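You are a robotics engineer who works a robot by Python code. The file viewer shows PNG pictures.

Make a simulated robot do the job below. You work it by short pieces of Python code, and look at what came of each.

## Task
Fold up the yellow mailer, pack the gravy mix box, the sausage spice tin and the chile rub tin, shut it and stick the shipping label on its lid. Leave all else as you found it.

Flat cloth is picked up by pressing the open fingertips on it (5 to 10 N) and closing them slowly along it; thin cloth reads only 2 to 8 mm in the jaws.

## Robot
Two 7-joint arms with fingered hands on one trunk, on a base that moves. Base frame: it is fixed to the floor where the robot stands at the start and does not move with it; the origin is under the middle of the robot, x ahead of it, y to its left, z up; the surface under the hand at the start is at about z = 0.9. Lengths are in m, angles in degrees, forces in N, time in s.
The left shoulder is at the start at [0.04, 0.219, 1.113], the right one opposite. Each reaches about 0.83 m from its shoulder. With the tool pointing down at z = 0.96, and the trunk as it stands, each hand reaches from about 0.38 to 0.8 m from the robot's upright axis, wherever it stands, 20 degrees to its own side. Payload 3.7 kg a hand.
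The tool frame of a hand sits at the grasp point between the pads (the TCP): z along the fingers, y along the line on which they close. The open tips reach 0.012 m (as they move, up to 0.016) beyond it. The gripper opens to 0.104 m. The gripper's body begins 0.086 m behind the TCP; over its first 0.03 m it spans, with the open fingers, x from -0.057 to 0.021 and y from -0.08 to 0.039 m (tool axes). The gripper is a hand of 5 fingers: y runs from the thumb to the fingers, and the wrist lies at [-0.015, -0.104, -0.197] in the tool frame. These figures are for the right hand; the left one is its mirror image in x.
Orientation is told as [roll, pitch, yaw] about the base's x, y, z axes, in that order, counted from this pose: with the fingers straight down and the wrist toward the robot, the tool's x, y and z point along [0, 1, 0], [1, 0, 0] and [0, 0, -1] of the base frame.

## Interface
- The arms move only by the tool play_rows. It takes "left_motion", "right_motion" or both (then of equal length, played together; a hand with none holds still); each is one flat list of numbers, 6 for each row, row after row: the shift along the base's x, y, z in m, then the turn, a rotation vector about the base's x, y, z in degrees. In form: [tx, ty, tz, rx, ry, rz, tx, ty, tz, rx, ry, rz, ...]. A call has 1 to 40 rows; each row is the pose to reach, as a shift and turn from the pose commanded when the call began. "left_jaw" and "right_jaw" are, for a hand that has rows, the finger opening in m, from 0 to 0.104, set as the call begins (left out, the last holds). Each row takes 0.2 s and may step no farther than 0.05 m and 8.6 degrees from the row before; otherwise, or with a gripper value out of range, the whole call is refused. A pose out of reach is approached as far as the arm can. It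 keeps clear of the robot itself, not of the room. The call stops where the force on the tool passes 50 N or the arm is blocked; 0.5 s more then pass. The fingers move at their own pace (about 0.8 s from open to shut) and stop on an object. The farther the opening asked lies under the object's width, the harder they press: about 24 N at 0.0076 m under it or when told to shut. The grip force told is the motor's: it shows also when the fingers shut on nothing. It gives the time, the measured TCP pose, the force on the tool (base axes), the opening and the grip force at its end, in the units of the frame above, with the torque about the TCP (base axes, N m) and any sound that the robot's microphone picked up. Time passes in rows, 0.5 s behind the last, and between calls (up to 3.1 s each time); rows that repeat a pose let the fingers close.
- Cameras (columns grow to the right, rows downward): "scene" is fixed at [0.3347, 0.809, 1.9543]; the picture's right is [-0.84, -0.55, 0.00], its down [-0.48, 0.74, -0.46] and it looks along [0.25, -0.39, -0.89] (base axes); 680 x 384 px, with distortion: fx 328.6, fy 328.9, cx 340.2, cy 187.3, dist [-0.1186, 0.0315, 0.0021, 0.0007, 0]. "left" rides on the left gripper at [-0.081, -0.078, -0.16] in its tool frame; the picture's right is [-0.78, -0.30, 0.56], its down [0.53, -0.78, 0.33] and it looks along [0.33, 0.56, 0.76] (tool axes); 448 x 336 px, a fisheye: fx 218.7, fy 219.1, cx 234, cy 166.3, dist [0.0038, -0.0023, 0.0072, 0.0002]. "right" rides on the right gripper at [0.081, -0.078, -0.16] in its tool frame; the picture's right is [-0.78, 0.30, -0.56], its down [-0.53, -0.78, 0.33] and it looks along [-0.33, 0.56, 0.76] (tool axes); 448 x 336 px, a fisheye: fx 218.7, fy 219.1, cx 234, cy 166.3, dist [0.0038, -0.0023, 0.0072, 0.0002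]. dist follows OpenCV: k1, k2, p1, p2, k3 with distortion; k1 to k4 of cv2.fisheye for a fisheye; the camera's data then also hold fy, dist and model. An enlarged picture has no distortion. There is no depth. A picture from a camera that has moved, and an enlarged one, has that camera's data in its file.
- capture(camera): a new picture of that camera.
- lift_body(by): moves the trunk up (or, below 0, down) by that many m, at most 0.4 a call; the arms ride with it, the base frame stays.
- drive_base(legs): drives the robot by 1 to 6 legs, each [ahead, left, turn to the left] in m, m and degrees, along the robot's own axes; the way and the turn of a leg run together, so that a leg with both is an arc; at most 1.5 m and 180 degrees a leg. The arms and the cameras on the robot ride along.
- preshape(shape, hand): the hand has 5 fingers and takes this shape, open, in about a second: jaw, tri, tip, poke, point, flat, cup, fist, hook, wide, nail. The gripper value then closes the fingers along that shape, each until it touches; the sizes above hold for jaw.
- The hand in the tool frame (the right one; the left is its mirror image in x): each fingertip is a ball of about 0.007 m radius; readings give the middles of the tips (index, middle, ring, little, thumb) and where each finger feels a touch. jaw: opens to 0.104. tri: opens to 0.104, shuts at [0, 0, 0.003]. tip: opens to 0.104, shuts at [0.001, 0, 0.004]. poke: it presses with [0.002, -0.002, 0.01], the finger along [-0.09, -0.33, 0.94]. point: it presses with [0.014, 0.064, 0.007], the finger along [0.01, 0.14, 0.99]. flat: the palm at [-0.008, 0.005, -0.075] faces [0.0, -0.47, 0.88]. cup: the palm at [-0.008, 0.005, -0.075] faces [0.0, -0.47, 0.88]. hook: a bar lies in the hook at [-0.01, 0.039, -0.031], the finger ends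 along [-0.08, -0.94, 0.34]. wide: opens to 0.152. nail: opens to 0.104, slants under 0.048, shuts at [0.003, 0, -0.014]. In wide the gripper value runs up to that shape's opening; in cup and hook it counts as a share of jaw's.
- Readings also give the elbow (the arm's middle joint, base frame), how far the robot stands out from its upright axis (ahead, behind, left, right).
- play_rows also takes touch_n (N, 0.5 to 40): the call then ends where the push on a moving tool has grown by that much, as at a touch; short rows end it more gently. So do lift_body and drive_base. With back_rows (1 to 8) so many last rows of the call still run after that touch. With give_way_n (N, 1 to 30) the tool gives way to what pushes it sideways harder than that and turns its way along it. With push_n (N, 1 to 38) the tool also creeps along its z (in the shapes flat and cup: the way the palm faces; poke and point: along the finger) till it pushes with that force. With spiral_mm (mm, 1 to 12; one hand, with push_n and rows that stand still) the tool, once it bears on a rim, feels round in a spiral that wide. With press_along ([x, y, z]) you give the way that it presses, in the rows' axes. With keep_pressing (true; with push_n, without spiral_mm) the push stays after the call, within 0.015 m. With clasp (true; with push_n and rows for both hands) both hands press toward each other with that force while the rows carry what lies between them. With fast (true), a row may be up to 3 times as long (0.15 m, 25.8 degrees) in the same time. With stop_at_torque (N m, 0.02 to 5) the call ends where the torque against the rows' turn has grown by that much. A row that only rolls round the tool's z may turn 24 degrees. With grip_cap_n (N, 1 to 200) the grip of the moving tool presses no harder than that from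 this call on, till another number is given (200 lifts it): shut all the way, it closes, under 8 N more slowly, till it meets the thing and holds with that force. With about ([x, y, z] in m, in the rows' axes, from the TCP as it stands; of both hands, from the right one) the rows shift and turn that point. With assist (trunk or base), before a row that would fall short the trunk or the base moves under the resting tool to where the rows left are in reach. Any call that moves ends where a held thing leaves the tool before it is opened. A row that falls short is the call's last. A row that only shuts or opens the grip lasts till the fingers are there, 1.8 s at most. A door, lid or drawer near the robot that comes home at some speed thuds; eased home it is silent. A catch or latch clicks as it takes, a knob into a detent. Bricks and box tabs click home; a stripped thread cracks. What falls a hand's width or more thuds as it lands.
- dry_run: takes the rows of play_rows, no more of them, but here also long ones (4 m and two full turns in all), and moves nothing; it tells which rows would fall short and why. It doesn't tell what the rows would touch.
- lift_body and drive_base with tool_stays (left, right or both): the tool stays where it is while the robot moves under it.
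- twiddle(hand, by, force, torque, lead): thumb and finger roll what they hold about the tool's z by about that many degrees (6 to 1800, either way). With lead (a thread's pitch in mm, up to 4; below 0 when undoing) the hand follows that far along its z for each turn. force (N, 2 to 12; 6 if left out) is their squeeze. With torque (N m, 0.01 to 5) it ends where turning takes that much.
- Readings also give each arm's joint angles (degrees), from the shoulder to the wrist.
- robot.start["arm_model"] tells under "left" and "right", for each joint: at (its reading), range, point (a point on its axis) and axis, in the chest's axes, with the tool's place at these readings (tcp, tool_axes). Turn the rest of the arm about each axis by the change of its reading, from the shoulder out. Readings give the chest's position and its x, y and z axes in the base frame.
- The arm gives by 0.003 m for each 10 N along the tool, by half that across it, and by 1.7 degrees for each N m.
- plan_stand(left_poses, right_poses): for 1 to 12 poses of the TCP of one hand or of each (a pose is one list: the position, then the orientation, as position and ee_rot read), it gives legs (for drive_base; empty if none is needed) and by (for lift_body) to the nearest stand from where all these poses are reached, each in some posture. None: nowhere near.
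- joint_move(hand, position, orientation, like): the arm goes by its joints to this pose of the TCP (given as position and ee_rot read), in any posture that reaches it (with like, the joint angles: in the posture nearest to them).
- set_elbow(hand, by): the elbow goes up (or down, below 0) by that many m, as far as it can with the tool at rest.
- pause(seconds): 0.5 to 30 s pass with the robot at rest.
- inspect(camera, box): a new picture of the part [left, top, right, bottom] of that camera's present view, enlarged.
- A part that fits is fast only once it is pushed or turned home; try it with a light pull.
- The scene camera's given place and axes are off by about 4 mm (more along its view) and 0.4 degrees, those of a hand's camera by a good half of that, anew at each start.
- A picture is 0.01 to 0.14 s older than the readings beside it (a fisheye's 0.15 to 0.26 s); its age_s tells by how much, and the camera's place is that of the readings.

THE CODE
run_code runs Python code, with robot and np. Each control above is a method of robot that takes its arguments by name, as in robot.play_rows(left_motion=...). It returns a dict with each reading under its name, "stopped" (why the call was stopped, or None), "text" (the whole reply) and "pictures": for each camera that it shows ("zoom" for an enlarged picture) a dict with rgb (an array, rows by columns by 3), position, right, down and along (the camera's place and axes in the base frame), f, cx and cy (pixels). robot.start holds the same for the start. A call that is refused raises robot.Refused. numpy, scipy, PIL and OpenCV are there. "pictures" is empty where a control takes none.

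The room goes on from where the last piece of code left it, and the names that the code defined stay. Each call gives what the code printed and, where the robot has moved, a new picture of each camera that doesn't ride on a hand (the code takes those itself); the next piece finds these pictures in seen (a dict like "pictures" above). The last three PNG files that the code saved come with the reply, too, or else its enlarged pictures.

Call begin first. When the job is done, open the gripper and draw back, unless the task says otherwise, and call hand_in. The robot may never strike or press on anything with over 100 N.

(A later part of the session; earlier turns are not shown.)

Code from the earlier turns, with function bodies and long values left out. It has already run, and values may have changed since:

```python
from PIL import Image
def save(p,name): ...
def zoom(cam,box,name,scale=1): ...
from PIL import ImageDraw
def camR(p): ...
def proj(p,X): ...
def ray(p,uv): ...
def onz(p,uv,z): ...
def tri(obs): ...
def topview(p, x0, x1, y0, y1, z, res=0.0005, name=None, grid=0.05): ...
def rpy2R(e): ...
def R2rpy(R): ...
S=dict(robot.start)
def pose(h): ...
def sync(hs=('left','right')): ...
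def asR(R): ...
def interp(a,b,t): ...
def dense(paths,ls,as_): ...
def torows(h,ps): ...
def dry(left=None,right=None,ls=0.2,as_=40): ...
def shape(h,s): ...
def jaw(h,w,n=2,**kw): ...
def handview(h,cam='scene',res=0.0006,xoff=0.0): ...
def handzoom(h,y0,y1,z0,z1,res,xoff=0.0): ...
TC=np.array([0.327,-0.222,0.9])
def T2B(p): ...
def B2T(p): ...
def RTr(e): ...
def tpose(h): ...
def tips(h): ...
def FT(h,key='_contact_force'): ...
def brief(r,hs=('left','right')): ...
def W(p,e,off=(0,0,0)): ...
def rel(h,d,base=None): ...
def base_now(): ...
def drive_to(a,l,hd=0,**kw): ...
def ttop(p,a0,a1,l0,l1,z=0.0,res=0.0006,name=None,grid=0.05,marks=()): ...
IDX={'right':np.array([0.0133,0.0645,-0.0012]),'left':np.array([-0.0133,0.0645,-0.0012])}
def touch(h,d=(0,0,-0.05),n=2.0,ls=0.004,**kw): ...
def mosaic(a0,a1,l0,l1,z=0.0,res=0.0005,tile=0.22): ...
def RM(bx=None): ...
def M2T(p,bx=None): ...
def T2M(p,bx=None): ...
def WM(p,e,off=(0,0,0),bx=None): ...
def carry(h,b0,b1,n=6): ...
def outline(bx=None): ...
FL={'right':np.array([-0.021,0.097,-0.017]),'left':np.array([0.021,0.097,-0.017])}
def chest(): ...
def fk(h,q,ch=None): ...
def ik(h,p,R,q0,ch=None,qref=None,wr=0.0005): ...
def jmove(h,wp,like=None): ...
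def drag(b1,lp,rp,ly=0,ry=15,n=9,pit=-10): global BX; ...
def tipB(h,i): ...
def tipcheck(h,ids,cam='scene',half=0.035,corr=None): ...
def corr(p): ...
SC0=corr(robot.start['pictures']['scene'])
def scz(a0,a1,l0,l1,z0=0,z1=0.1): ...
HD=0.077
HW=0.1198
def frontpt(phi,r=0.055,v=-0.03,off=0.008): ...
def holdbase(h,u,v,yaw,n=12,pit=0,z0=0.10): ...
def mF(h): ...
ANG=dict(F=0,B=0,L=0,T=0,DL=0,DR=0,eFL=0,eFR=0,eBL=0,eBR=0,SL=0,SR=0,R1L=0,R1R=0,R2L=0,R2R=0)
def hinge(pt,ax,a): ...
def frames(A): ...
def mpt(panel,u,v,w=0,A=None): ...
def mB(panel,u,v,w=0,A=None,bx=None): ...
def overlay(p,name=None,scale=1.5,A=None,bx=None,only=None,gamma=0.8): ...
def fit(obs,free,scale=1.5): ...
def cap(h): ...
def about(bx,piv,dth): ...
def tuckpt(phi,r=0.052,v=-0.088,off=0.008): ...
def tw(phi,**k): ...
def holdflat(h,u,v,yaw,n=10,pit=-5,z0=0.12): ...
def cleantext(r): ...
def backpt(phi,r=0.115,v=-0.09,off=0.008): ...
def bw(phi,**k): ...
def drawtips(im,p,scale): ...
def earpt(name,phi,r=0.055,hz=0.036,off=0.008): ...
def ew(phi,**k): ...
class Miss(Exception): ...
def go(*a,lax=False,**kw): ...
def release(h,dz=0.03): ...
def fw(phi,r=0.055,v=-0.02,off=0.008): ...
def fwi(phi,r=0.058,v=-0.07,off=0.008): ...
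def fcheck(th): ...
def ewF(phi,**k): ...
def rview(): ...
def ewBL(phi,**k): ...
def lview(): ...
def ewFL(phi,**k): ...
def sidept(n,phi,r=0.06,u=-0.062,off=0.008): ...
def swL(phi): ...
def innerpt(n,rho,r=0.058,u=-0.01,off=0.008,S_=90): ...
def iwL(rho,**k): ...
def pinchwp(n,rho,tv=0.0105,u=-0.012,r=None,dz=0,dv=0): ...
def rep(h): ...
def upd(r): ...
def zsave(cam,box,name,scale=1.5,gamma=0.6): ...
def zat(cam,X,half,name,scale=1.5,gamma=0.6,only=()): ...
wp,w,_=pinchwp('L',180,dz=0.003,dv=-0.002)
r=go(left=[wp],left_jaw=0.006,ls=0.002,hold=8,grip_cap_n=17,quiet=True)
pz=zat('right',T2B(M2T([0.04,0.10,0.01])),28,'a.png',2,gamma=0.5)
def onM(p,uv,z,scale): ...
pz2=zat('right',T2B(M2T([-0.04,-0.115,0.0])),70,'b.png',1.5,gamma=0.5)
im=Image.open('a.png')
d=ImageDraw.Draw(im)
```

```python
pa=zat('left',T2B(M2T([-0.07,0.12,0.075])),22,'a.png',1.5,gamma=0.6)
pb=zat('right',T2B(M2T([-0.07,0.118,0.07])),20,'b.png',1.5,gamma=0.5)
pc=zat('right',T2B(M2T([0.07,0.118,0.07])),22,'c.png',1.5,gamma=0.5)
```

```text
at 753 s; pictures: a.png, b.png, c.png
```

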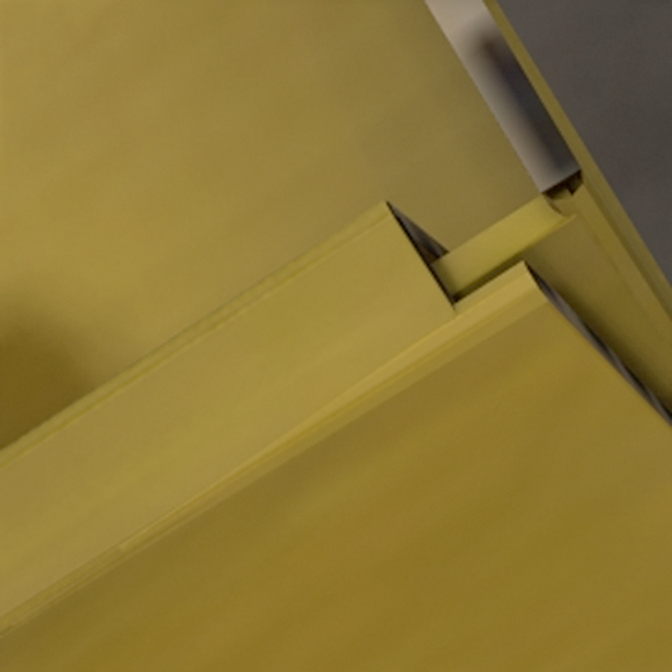

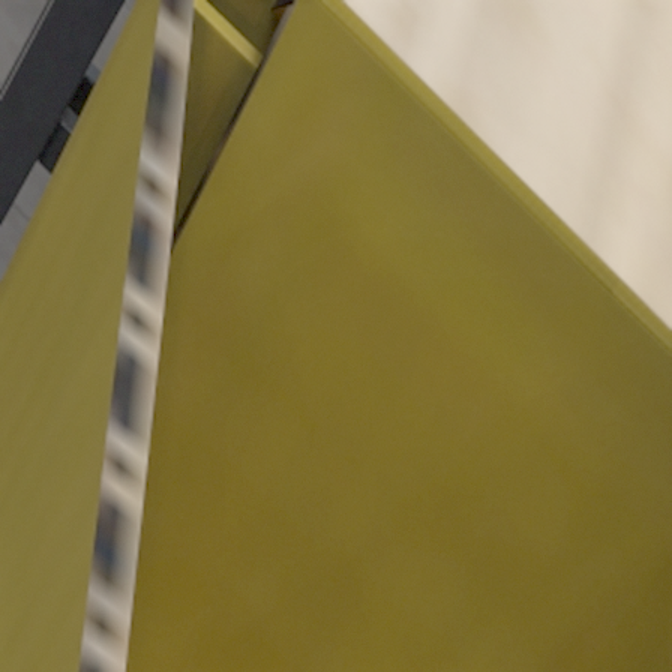

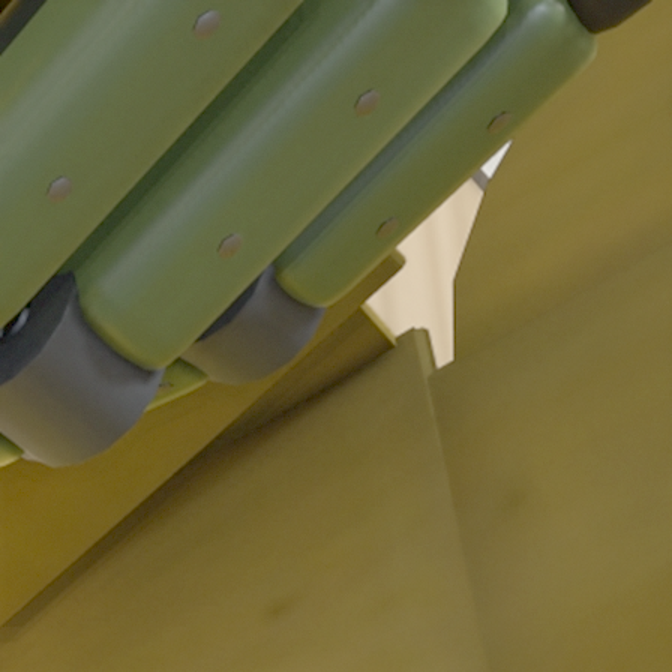

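```python
wp,w,_=pinchwp('L',160,dz=0.002)
go(left=[wp],left_jaw=0.031,ls=0.002,hold=4,grip_cap_n=10,quiet=True); rep('left')
release('right',0.035)
go(right=[rel('right',(-0.01,-0.05,0.07)),WM([-0.02,-0.2,0.17],[0,-20,65],FL['right'])],quiet=True)
shape('right','point'); sync(['right']); rep('left')
ps=scz(-0.03,0.2,-0.06,0.3,0,0.22); overlay(ps,'a.png',1.5,A=dict(ANG,B=84,R1L=80,R2L=80))
go(right=[WM([0.025,-0.11,0.12],[0,-45,70],IDX['right'])],hold=2)
overlay(cap('right'),'b.png',2,A=dict(ANG,B=84,R1L=80,R2L=80))
```

```text
0.0311 0.1 [0.37, 0.95, -0.71] [[0.09, 0.035], [0.088, 0.035], [0.091, 0.038], [0.132, 0.036]] [0, 4]
0.0309 0.0 [-0.08, -0.15, -0.47] [[0.089, 0.036], [0.089, 0.035], [0.09, 0.041], [0.129, 0.037]] [0, 4]
OFF right 0.0135 2.4
    left_touch: [[-0.0061, 0.0176, 0.0069], -, -, -, [-0.0005, -0.0108, 0.0022]] | right hand out of reach, approached as far as the arm can: row 6 (row 6: the arm is stretched; short by 0.016 m and 3.0 degrees)
right p [0.0888, -0.0175, 0.0778] r [-0.2, -42.7, 74.7] F [-0.0, 0.7, 1.0] idx [0.0874, 0.0308, 0.1216] w 0.0 g 0.2
Traceback (most recent call last):
  File "code81", line 8, in <module>
    go(right=[WM([0.025,-0.11,0.12],[0,-45,70],IDX['right'])],hold=2)
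    ~~^^^^^^^^^^^^^^^^^^^^^^^^^^^^^^^^^^^^^^^^^^^^^^^^^^^^^^^^^^^^^^^
  File "code53", line 7, in go
    if not lax and (r['bad'] or (r['stopped'] and 'touch_n' not in kw)): raise Miss('fell short or stopped')
                                                                         ^^^^^^^^^^^^^^^^^^^^^^^^^^^^^^^^^^^
Miss: fell short or stopped
at 764 s; pictures: scene, a.png
```

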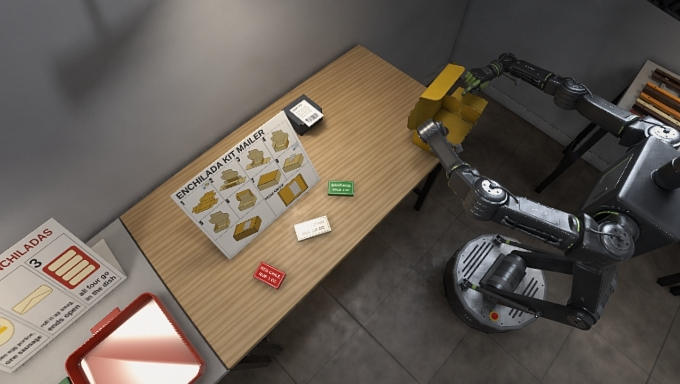

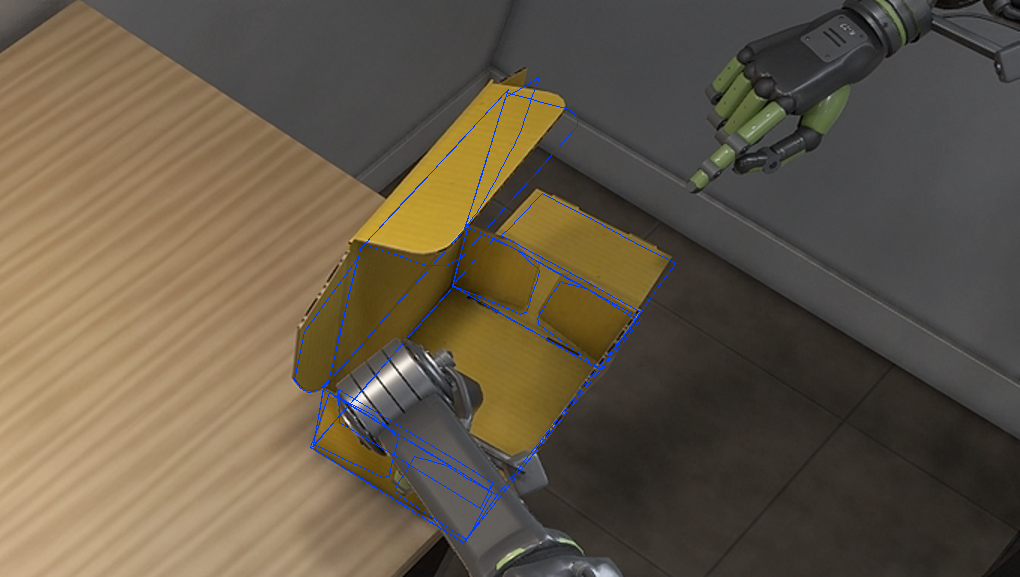

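```python
r=upd(robot.drive_base(legs=[[0.07,-0.02,0]],tool_stays='both')); sync(); print(base_now(),r['stopped']); rep('left')
go(right=[WM([0.030,-0.108,0.10],[0,-45,70],IDX['right'])],hold=2,quiet=True)
ANG.update(B=82.5,R1L=70,R2L=90)
overlay(cap('right'),'b.png',2)
for z in (0.085,0.080,0.077,0.074):
    go(right=[WM([0.028,-0.108,z],[0,-45,70],IDX['right'])],ls=0.002,hold=4,quiet=True); print(z,mF('right'),S.get('right_touch'),T2M(tips('right')[0]).round(4))
ps=scz(-0.03,0.2,-0.06,0.3,0,0.22); overlay(ps,'a.png',1.5,A=dict(ANG,B=89))
overlay(cap('right'),'c.png',2,A=dict(ANG,B=89))
```

```text
(np.float64(-0.49089668311945633), np.float64(0.1482963806109783), -0.5) None
0.0299 0.0 [-0.08, -0.15, -0.47] [[0.09, 0.035], [0.089, 0.035], [0.091, 0.041], [0.131, 0.036]] [0, 4]
0.085 [0.05, 0.1, -0.06] None [ 0.0298 -0.1088  0.0855]
0.08 [-0.06, 0.02, 0.06] None [ 0.0294 -0.1097  0.0788]
0.077 [-0.15, 0.2, 0.01] None [ 0.028  -0.1089  0.0757]
0.074 [-0.15, -0.16, 0.38] None [ 0.0288 -0.109   0.0731]
at 775 s; pictures: scene, b.png, a.png, c.png
```

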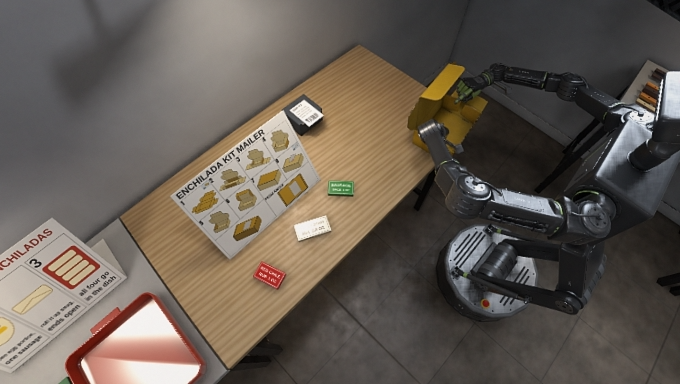

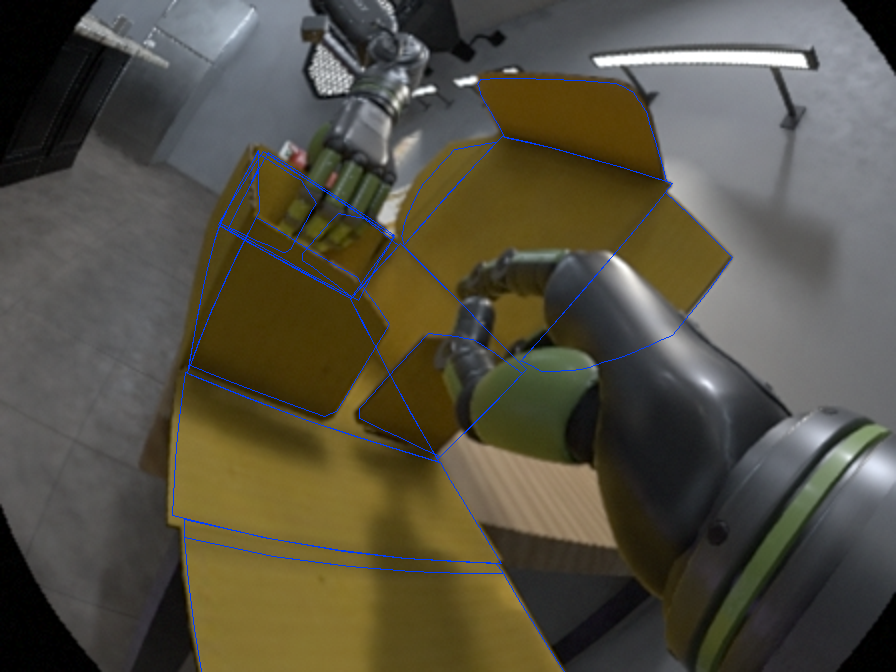

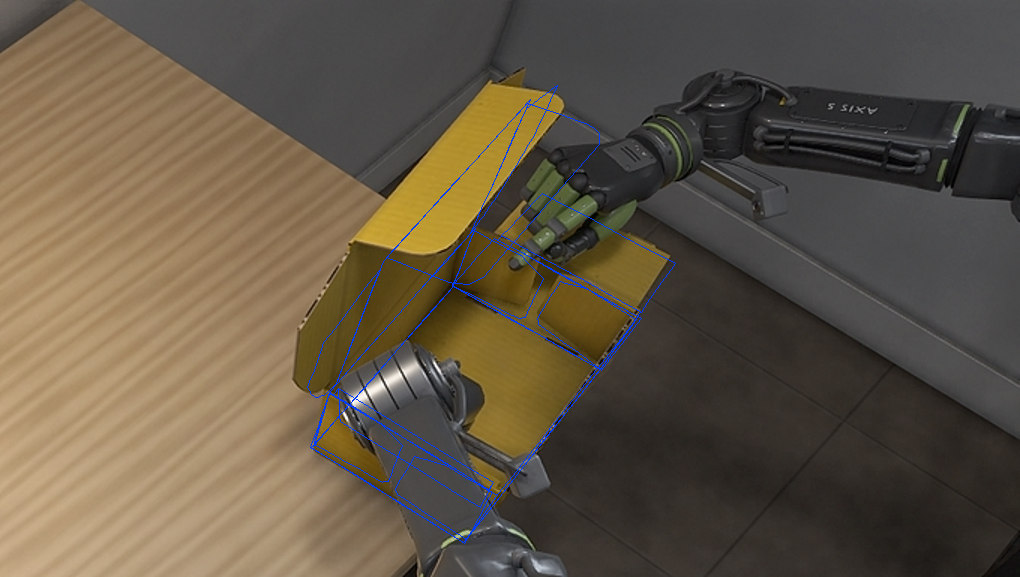

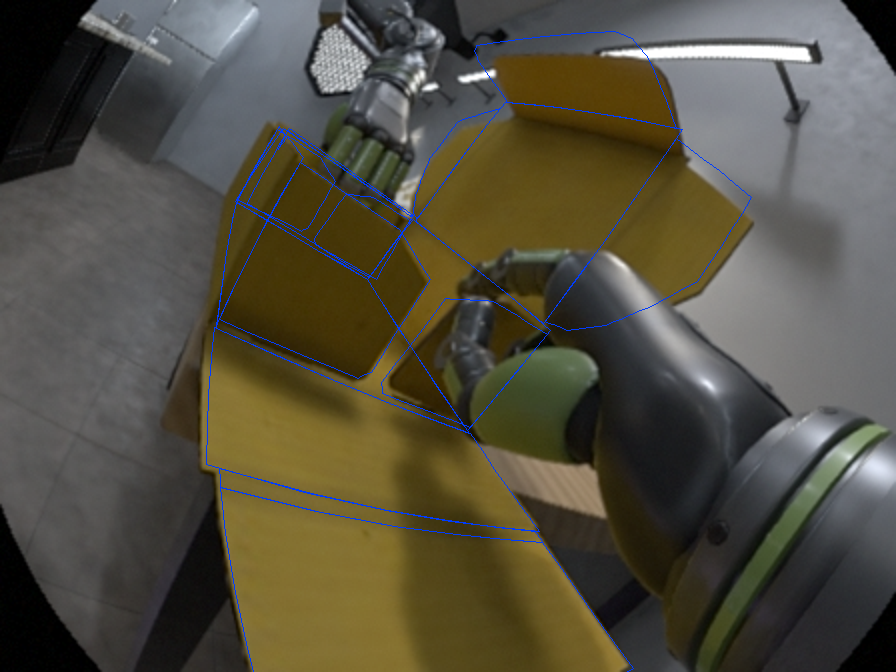

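```python
go(right=[WM([0.030,-0.108,0.085],[0,-45,70],IDX['right']),WM([0.043,-0.108,0.085],[0,-45,70],IDX['right'])],ls=0.004,quiet=True)
for z in (0.076,0.073,0.070,0.067):
    go(right=[WM([0.042,-0.108,z],[0,-45,70],IDX['right'])],ls=0.002,hold=4,quiet=True); print(z,mF('right'),S.get('right_touch'),T2M(tips('right')[0]).round(4))
    if mF('right')[2]>3.5: break
ps=scz(-0.03,0.2,-0.06,0.3,0,0.22); overlay(ps,'a.png',1.5,A=dict(ANG,B=89))
overlay(cap('right'),'c.png',2,A=dict(ANG,B=89))
```

```text
0.076 [-0.39, 0.31, 0.69] [[0.0096, 0.0556, -0.0132], None, None, None, None] [ 0.0418 -0.1108  0.0761]
0.073 [-0.68, 0.02, 1.45] [[0.0097, 0.0542, -0.0176], None, None, None, None] [ 0.042  -0.109   0.0716]
0.07 [-0.8, -0.22, 2.7] [[0.0101, 0.0547, -0.0195], None, None, None, [0.0242, 0.0372, -0.0212]] [ 0.0417 -0.1087  0.0695]
0.067 [-2.12, -0.32, 4.9] [[0.0107, 0.0558, -0.0202], None, None, None, [0.0235, 0.0374, -0.0213]] [ 0.0404 -0.1091  0.069 ]
at 784 s; pictures: scene, a.png, c.png
```

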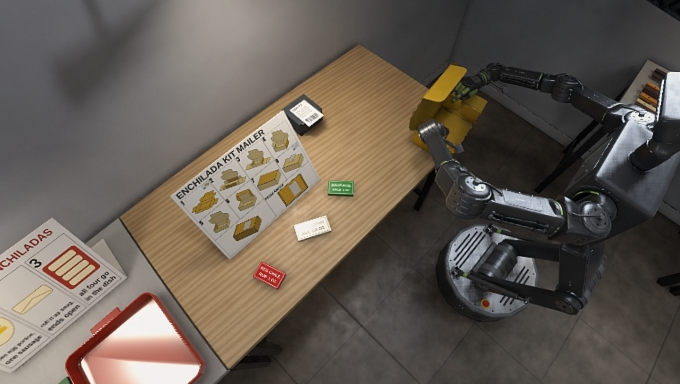

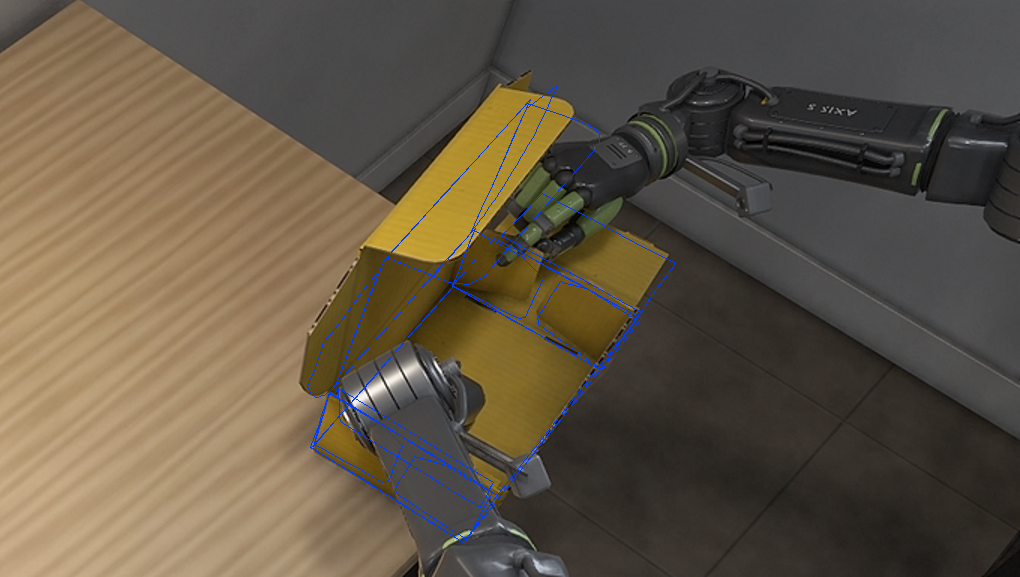

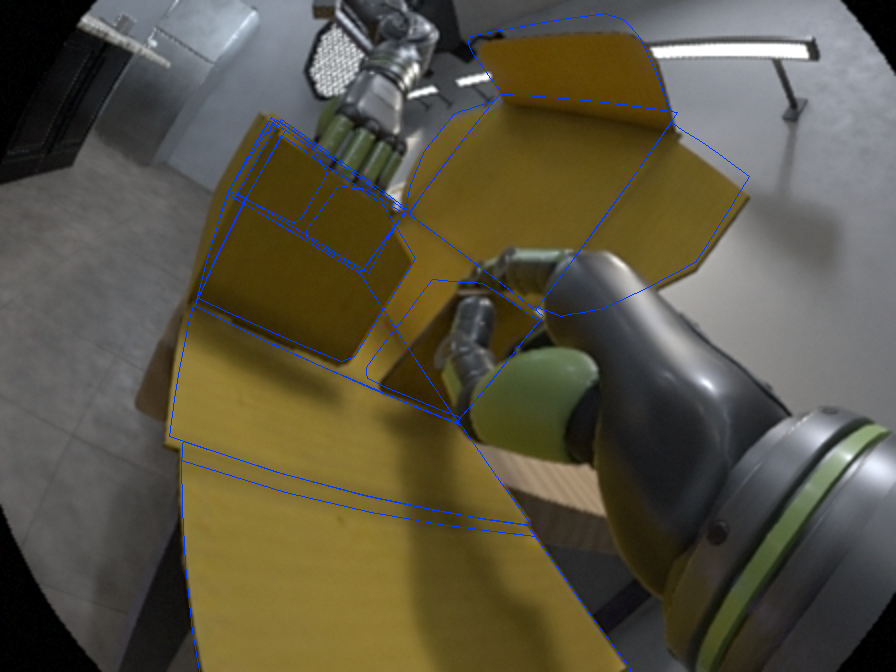

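```python
for u,v,z in ((0.038,-0.105,0.067),(0.034,-0.102,0.066),(0.031,-0.100,0.066)):
    go(right=[WM([u,v,z],[0,-45,70],IDX['right'])],ls=0.002,hold=4,quiet=True); print(z,mF('right'),S.get('right_touch'),T2M(tips('right')[0]).round(4))
rep('left')
ps=scz(-0.03,0.2,-0.06,0.3,0,0.22); overlay(ps,'a.png',1.5,A=dict(ANG,B=89))
overlay(cap('right'),'c.png',2,A=dict(ANG,B=89))
```

```text
0.067 [-1.21, 0.51, 3.47] [[0.01, 0.0549, -0.02], None, None, None, [0.0246, 0.0366, -0.021]] [ 0.0379 -0.1055  0.0651]
0.066 [-1.27, -0.01, 3.32] [[0.0095, 0.0539, -0.0197], None, None, None, [0.023, 0.0381, -0.0225]] [ 0.0336 -0.1044  0.0653]
0.066 [-0.01, 0.25, 1.33] [[0.0093, 0.0537, -0.0204], None, None, None, [0.024, 0.0373, -0.0202]] [ 0.0331 -0.102   0.0635]
0.029 0.0 [-0.04, 0.57, 0.99] [[0.089, 0.035], [0.091, 0.036], [0.091, 0.041], [0.131, 0.036]] [1, 4]
at 788 s; pictures: scene, a.png, c.png
```

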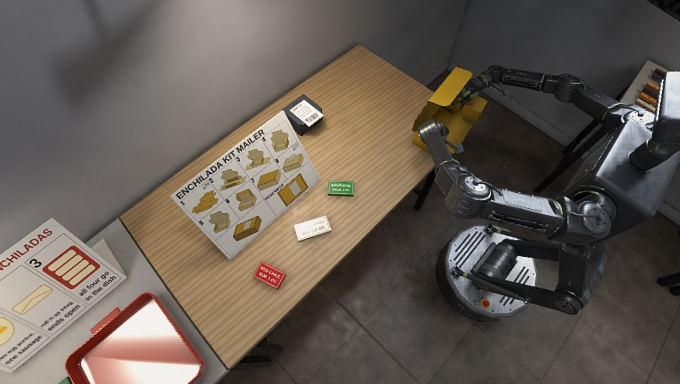

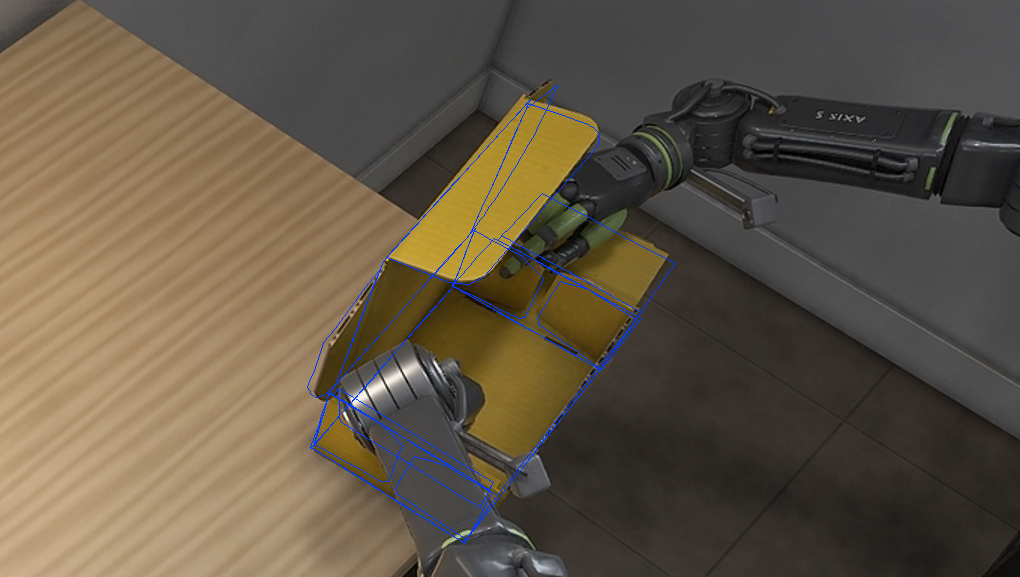

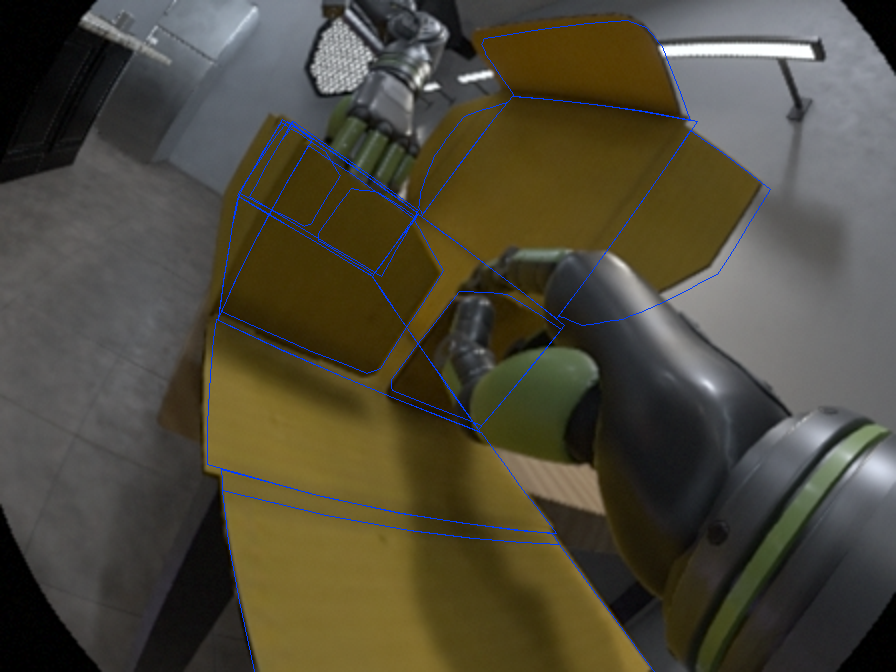

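```python
wp,w,_=pinchwp('L',170,dv=-0.001)
r=go(left=[wp],left_jaw=0.02,ls=0.002,hold=5,grip_cap_n=12,quiet=True); rep('left'); print(cleantext(r)[-80:])
wp,w,_=pinchwp('L',180,dv=-0.001)
r=go(left=[wp],left_jaw=0.006,ls=0.002,hold=8,grip_cap_n=12,quiet=True); rep('left'); print(cleantext(r)[-80:]); print(mF('right'))
pa=zat('left',T2B(M2T([-0.07,0.12,0.075])),22,'a.png',1.5,gamma=0.6)
```

```text
0.0127 1.0 [0.09, -0.82, 0.64] [[0.102, 0.028], [0.102, 0.03], [0.101, 0.032], [0.129, 0.029]] [0, 3, 4]
-0.0006, -0.0062, 0.0031]] | right_touch: [[0.0092, 0.053, -0.0207], -, -, -, -]
0.0109 11.9 [-0.72, 0.13, 1.05] [[0.111, 0.028], [0.11, 0.028], [0.109, 0.031], [0.13, 0.029]] [0, 1, 3, 4]
.0113, 0.0076, 0.0031], -, [0.0416, 0.0062, -0.0118], [0.0002, -0.0027, 0.0026]]
[-0.01, -0.22, 0.28]
at 794 s; pictures: scene, a.png
```

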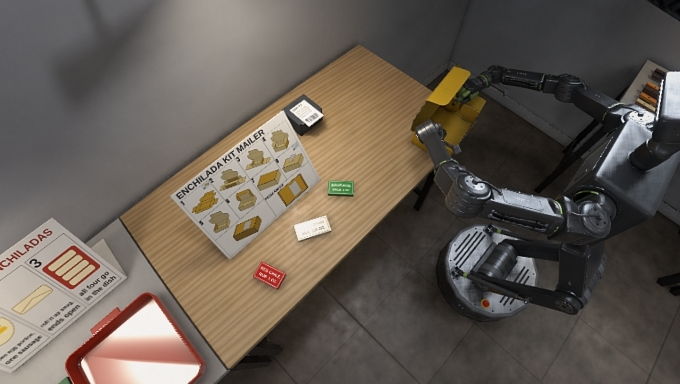

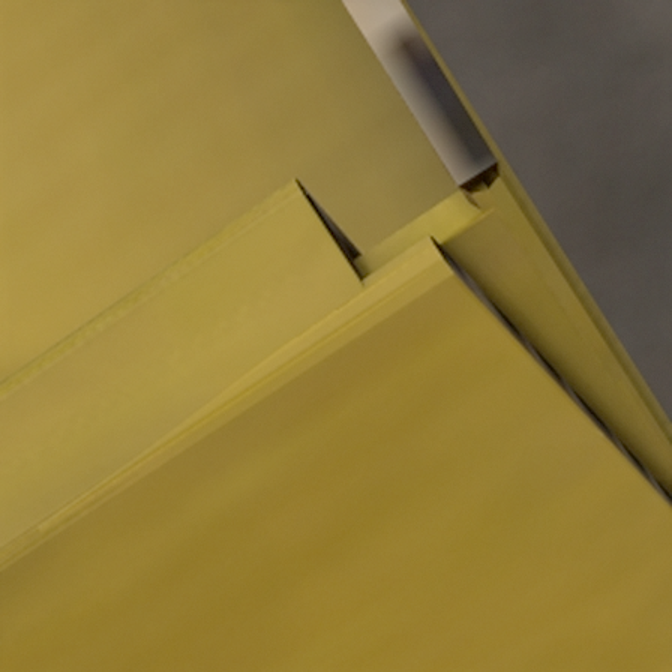

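```python
print([l for l in r['text'].split('\n') if ':' not in l[:25] or 'sound' in l])
r=upd(robot.pause(seconds=6)); rep('left')
r=go(left=[(None,None)]*5,left_jaw=0.03,quiet=True); rep('left'); print(cleantext(r))
pa=zat('left',T2B(M2T([-0.05,0.12,0.05])),60,'a.png',1.5,gamma=0.6)
overlay(cap('right'),'c.png',2,only=[])
```

```text
["left joints allow a turn about the tool's z of: [310.0, -30.0]", 'trunk travel left (down, up): [-0.441, 0.03]']
0.009 9.1 [-0.25, -0.03, 1.74] [[0.109, 0.027], [0.109, 0.028], [0.107, 0.031], [0.129, 0.03]] [0, 1, 3, 4]
0.0279 0.0 [0.15, -0.66, 0.54] [[0.098, 0.026], [0.099, 0.026], [0.097, 0.03], [0.143, 0.028]] []
at 802 s; pictures: scene, a.png, c.png
```

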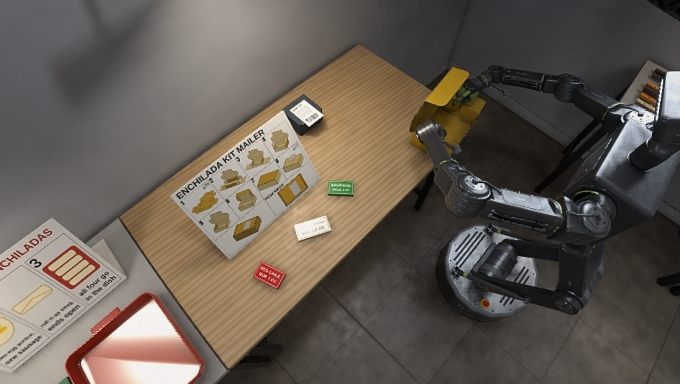

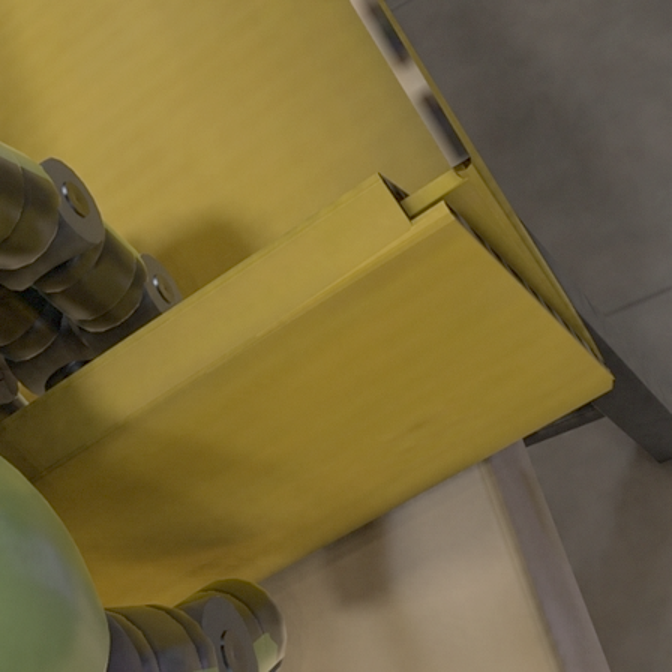

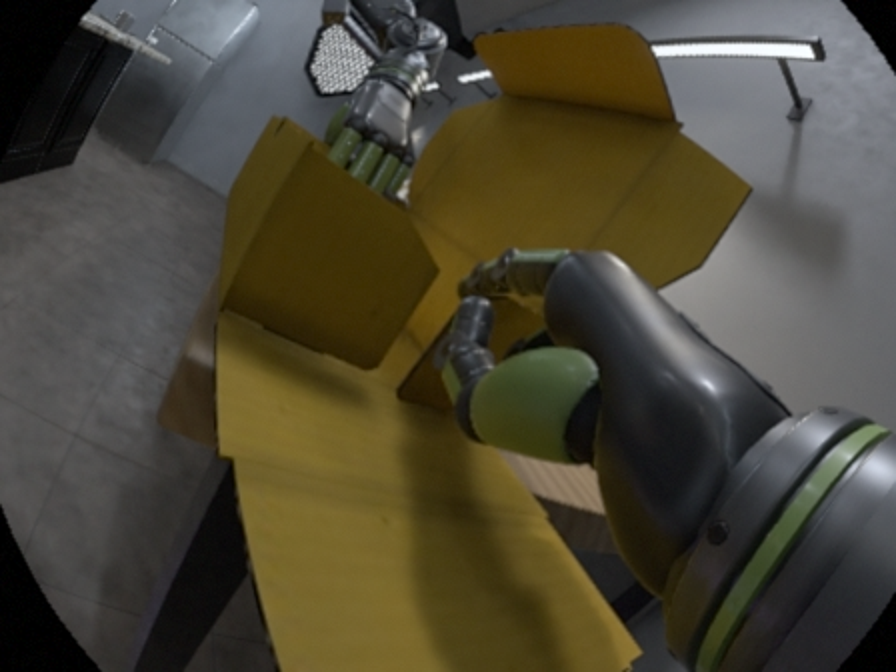

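```python
go(right=[rel('right',(0.0,0.003,0.03)),WM([-0.02,-0.10,0.16],[0,-10,70],IDX['right'])],ls=0.008,quiet=True)
go(left=[rel('left',(0,0,0.09)),WM([-0.08,0.22,0.2],[0,0,-60])],left_jaw=0.04,ls=0.015,quiet=True)
ANG.update(SL=90,R1L=90,R2L=90,B=86,F=83)
pz=zat('right',T2B(M2T([0,0.11,0.02])),55,'a.png',2,gamma=0.55)
ps=scz(-0.03,0.2,-0.1,0.3,0,0.2); overlay(ps,'b.png',1.5)
```

```text
at 811 s; pictures: scene, a.png, b.png
```

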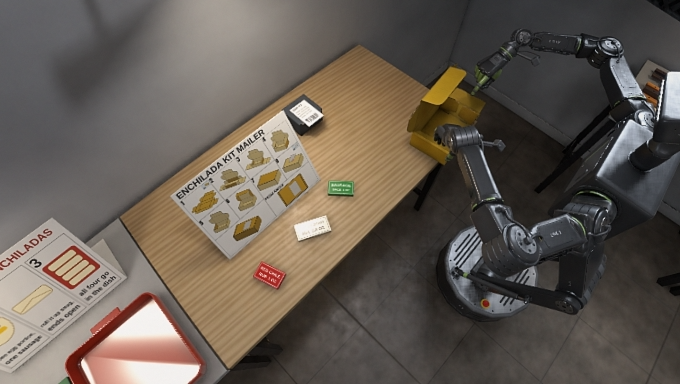

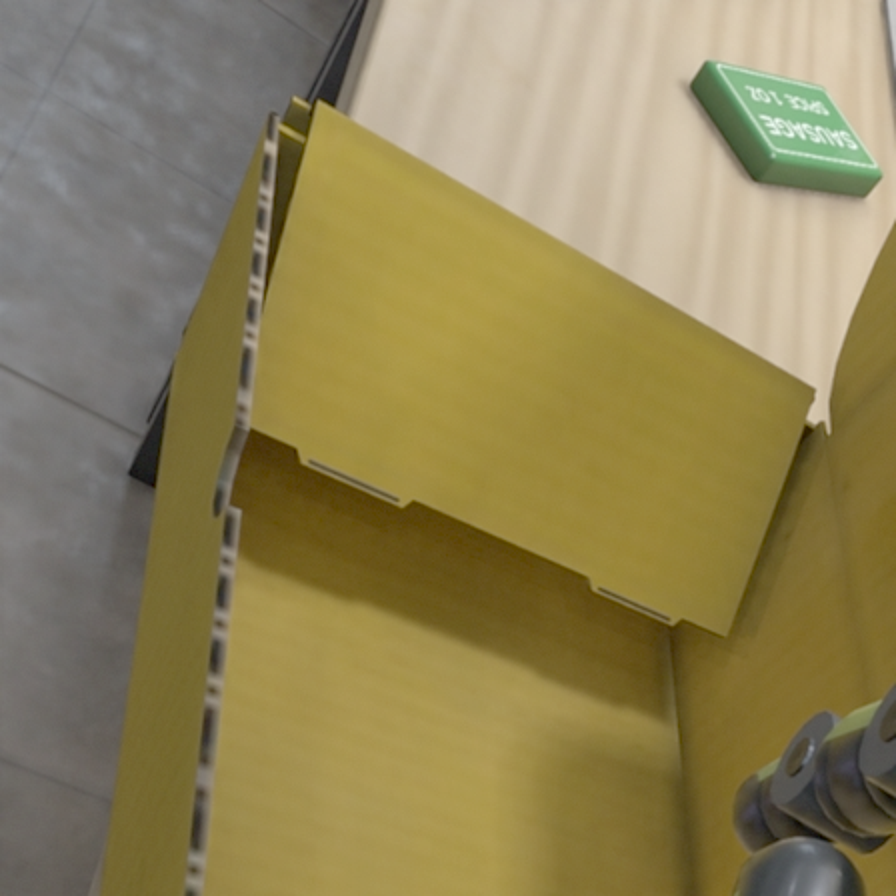

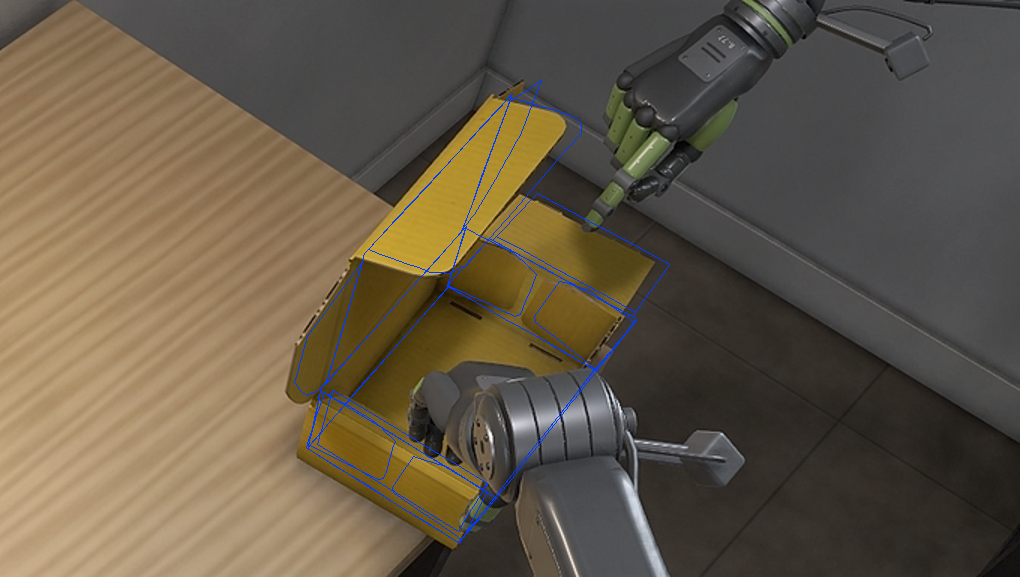

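```python
def camwp(h,C,e):
    off=np.array([0.081 if h=='right' else -0.081,-0.078,-0.16]); return WM(C,e,off)
shape('left','point'); sync(['left'])
go(right=[WM([-0.06,-0.2,0.2],[0,-10,50],IDX['right'])],quiet=True)
wp=camwp('left',[-0.23,0.135,0.115],[0,-45,-5])
r=dry(left=[WM([-0.1,0.27,0.16],[0,-25,-25]),wp]); 
ps=scz(-0.03,0.2,-0.1,0.3,0,0.2)
if 'every row' in r['text']:
    go(left=[WM([-0.1,0.27,0.16],[0,-25,-25]),wp],hold=2)
    ps=scz(-0.03,0.2,-0.1,0.3,0,0.2); overlay(ps,'b.png',1.5)
    pa=zat('left',T2B(M2T([-0.075,0.13,0.075])),40,'a.png',2,gamma=0.6)
```

```text
left hand would fall short: row 1, 2, 3 (row 1: joint 3, 7 at its end (1 is at the shoulder); short by 0.015 m and 10.0 degrees; another posture of the arm reaches the last pose; with assist the robot looks for a place from which the rows are in reach)
left fingertips at the last pose, as now bent (base frame): [[0.423, 0.092, 0.998], [0.34, 0.133, 0.99], [0.337, 0.149, 0.993], [0.336, 0.161, 0.995], [0.382, 0.097, 0.996]]
at 815 s; pictures: scene, 531_zoom.png
```

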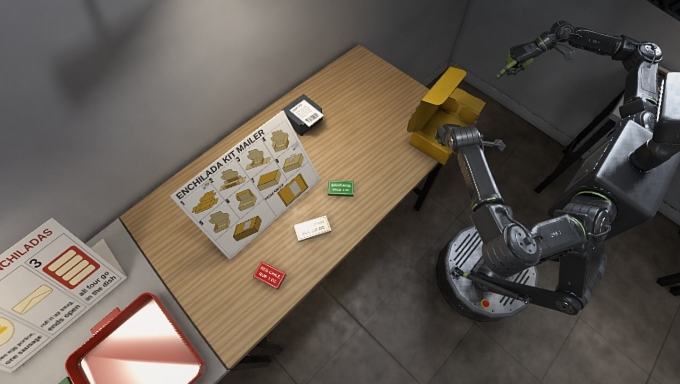

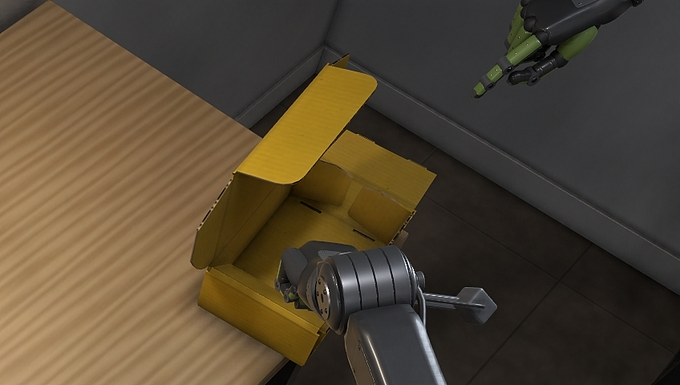

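```python
print(S['left_joint angles'],B2T(S['left_elbow']).round(2))
r=upd(robot.set_elbow(hand='left',by=-0.15)); sync(); print(S['left_joint angles'],B2T(S['left_elbow']).round(2))
P=[WM([-0.08,0.25,0.16],[0,-30,-35]),camwp('left',[-0.23,0.135,0.115],[0,-45,-15])]
r=dry(left=P)
if 'every row' in r['text']:
    go(left=P,hold=2)
    ps=scz(-0.03,0.2,-0.1,0.3,0,0.2); overlay(ps,'b.png',1.5)
    pa=zat('left',T2B(M2T([-0.075,0.13,0.075])),40,'a.png',2,gamma=0.6)
```

```text
[135.2, 60.1, -128.8, 109.9, -59.2, 49.2, 162.3] [-0.32  0.63  0.42]
[86.1, 63.6, -66.9, 110.0, -79.8, 72.1, 172.1] [-0.29  0.64  0.3 ]
left hand would fall short: row 1, 2 (row 1: joint 3, 7 at its end (1 is at the shoulder); short by 0.03 m and 24.0 degrees; another posture of the arm reaches the last pose; with assist the robot looks for a place from which the rows are in reach)
left fingertips at the last pose, as now bent (base frame): [[0.424, 0.054, 0.999], [0.349, 0.108, 0.991], [0.349, 0.125, 0.993], [0.35, 0.137, 0.996], [0.384, 0.066, 0.996]]
at 817 s; pictures: scene
```

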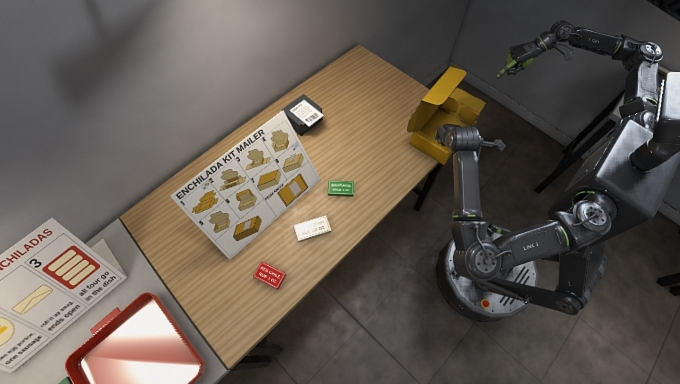

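```python
go(left=[W([-0.02,0.45,0.27],[0,0,-60])],lax=True)
wp=W([-0.04,0.48,0.27],[0,-10,-35]); q,e1,e2=ik('left',*wp,[85,60,-70,110,70,-70,30]); print(q,e1,e2)
jmove('left',wp,q)
r=dry(left=P)
if 'every row' in r['text']:
    go(left=P,hold=2)
    ps=scz(-0.03,0.2,-0.1,0.3,0,0.2); overlay(ps,'b.png',1.5)
    pa=zat('left',T2B(M2T([-0.075,0.13,0.075])),40,'a.png',2,gamma=0.6)
```

```text
left p [-0.0207, 0.4481, 0.2691] r [0.2, 0.4, -59.8] F [-0.0, -0.8, 0.3] idx [-0.0013, 0.3871, 0.2685] w 0.096 g 0.0
[ 87.9  81.5 -60.1 107.5 104.  -69.8  -6.4] 0.0 0.0
left p [-0.0389, 0.4801, 0.2698] r [-0.1, -9.8, -35.2] F [-0.2, -0.7, 0.2] idx [0.0034, 0.4333, 0.2803] w 0.096 g 0.0
[91.6, 81.5, -63.5, 107.6, 104.5, -69.9, -6.1] 
every row is in reach
left fingertips at the last pose, as now bent (base frame): [[0.423, 0.054, 1.001], [0.349, 0.109, 0.992], [0.348, 0.125, 0.994], [0.35, 0.137, 0.997], [0.384, 0.066, 0.998]]
left p [-0.0001, 0.3112, 0.0598] r [-0.1, -45.2, -9.7] F [0.4, 1.3, 0.1] idx [0.0409, 0.2901, 0.104] w 0.096 g 0.0
at 826 s; pictures: scene, b.png, a.png
```

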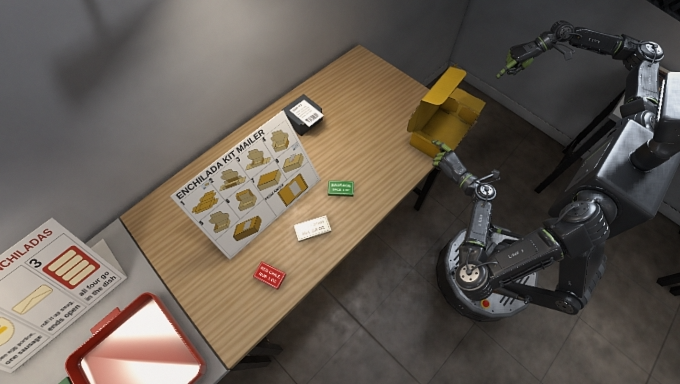

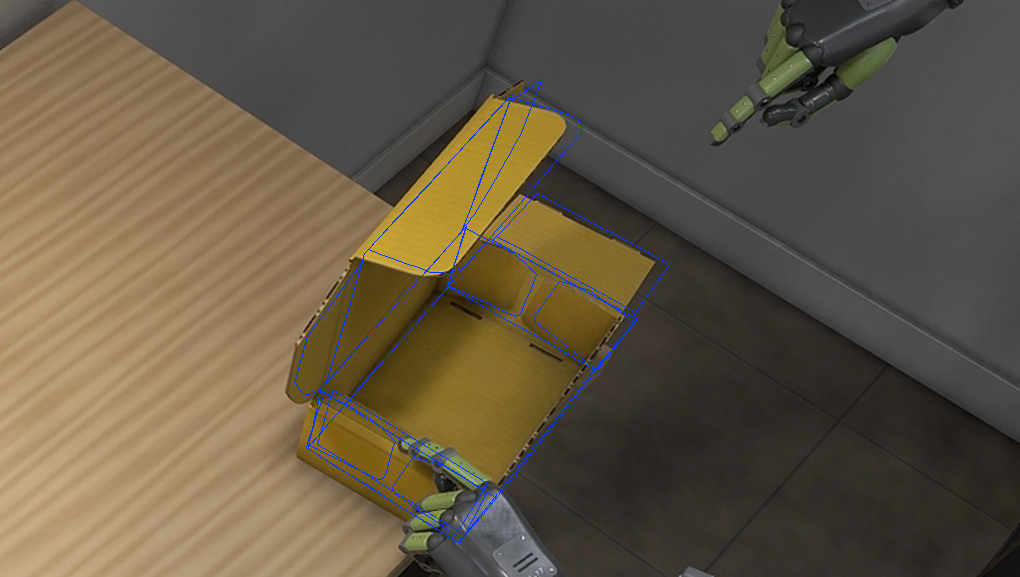

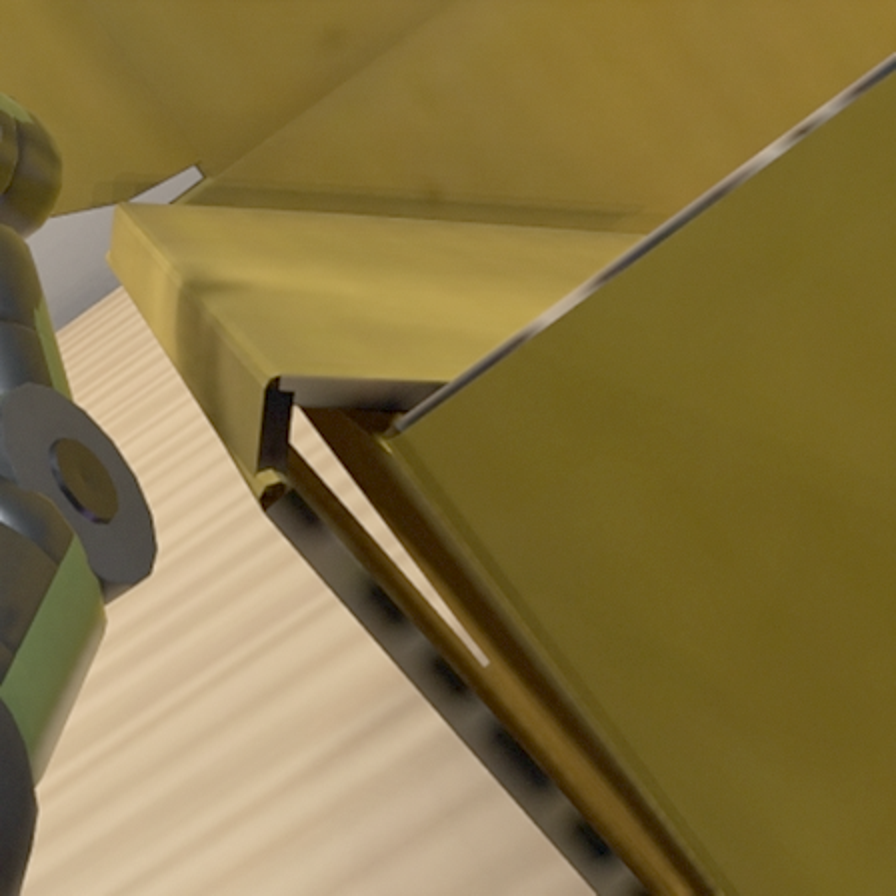

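```python
ANG.update(SL=84,R1L=46,R2L=87)
fit([(ps,'R2R',.071,-.2783,(521,195)),(ps,'R2R',-.071,-.2783,(654,262)),(ps,'base',HD+0.001,HW+0.002,(297,457)),(ps,'base',.0405,-.1135,(466,309)),(ps,'base',-.0405,-.1135,(546,352)),(ps,'L',.305,.1098,(352,257)),(ps,'DL',.2735,.1768,(295,343)),(ps,'F',-.1535,-.1175,(624,315)),(ps,'F',-.1435,0,(566,405))][:8],['a','l','t','B','F'])
go(left=[WM([-0.06,0.22,0.15],[0,-30,-60],IDX['left'])],quiet=True)
shape('left','flat'); sync(['left']); print(S['left_fingertips'])
def rimwp(n,v,z,u=0.0,pit=-30):
    s=1 if n=='L' else -1; h='left' if n=='L' else 'right'
    return WM([u,s*v,z],[0,pit,-s*85],np.array([s*0.011,0.1032,-0.0162]))
r=dry(left=[rimwp('L',0.10,0.13),rimwp('L',0.095,0.085)])
overlay(scz(-0.03,0.2,-0.1,0.3,0,0.2),'b.png',1.5)
```

```text
{'a': 0.0655, 'l': 0.1535, 't': 6.8197, 'B': 84.7933, 'F': 84.9253} res mm [0.1, -2.5, 0.8, -1.8, 1.1, -1.5, 0.6, 2.0, -1.1, 1.1, -1.2, 0.8, 1.1, -0.5, -1.4, 2.4]
[[-0.0121, 0.0951, -0.0238], [0.0111, 0.103, -0.0159], [0.0301, 0.0893, -0.0148], [0.0553, 0.0674, -0.0289], [-0.0424, 0.056, -0.0477]]
every row is in reach
left fingertips at the last pose, as now bent (base frame): [[0.405, 0.019, 0.987], [0.428, 0.01, 0.984], [0.448, 0.021, 0.976], [0.473, 0.047, 0.977], [0.375, 0.064, 0.988]]
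at 832 s; pictures: scene, b.png
```

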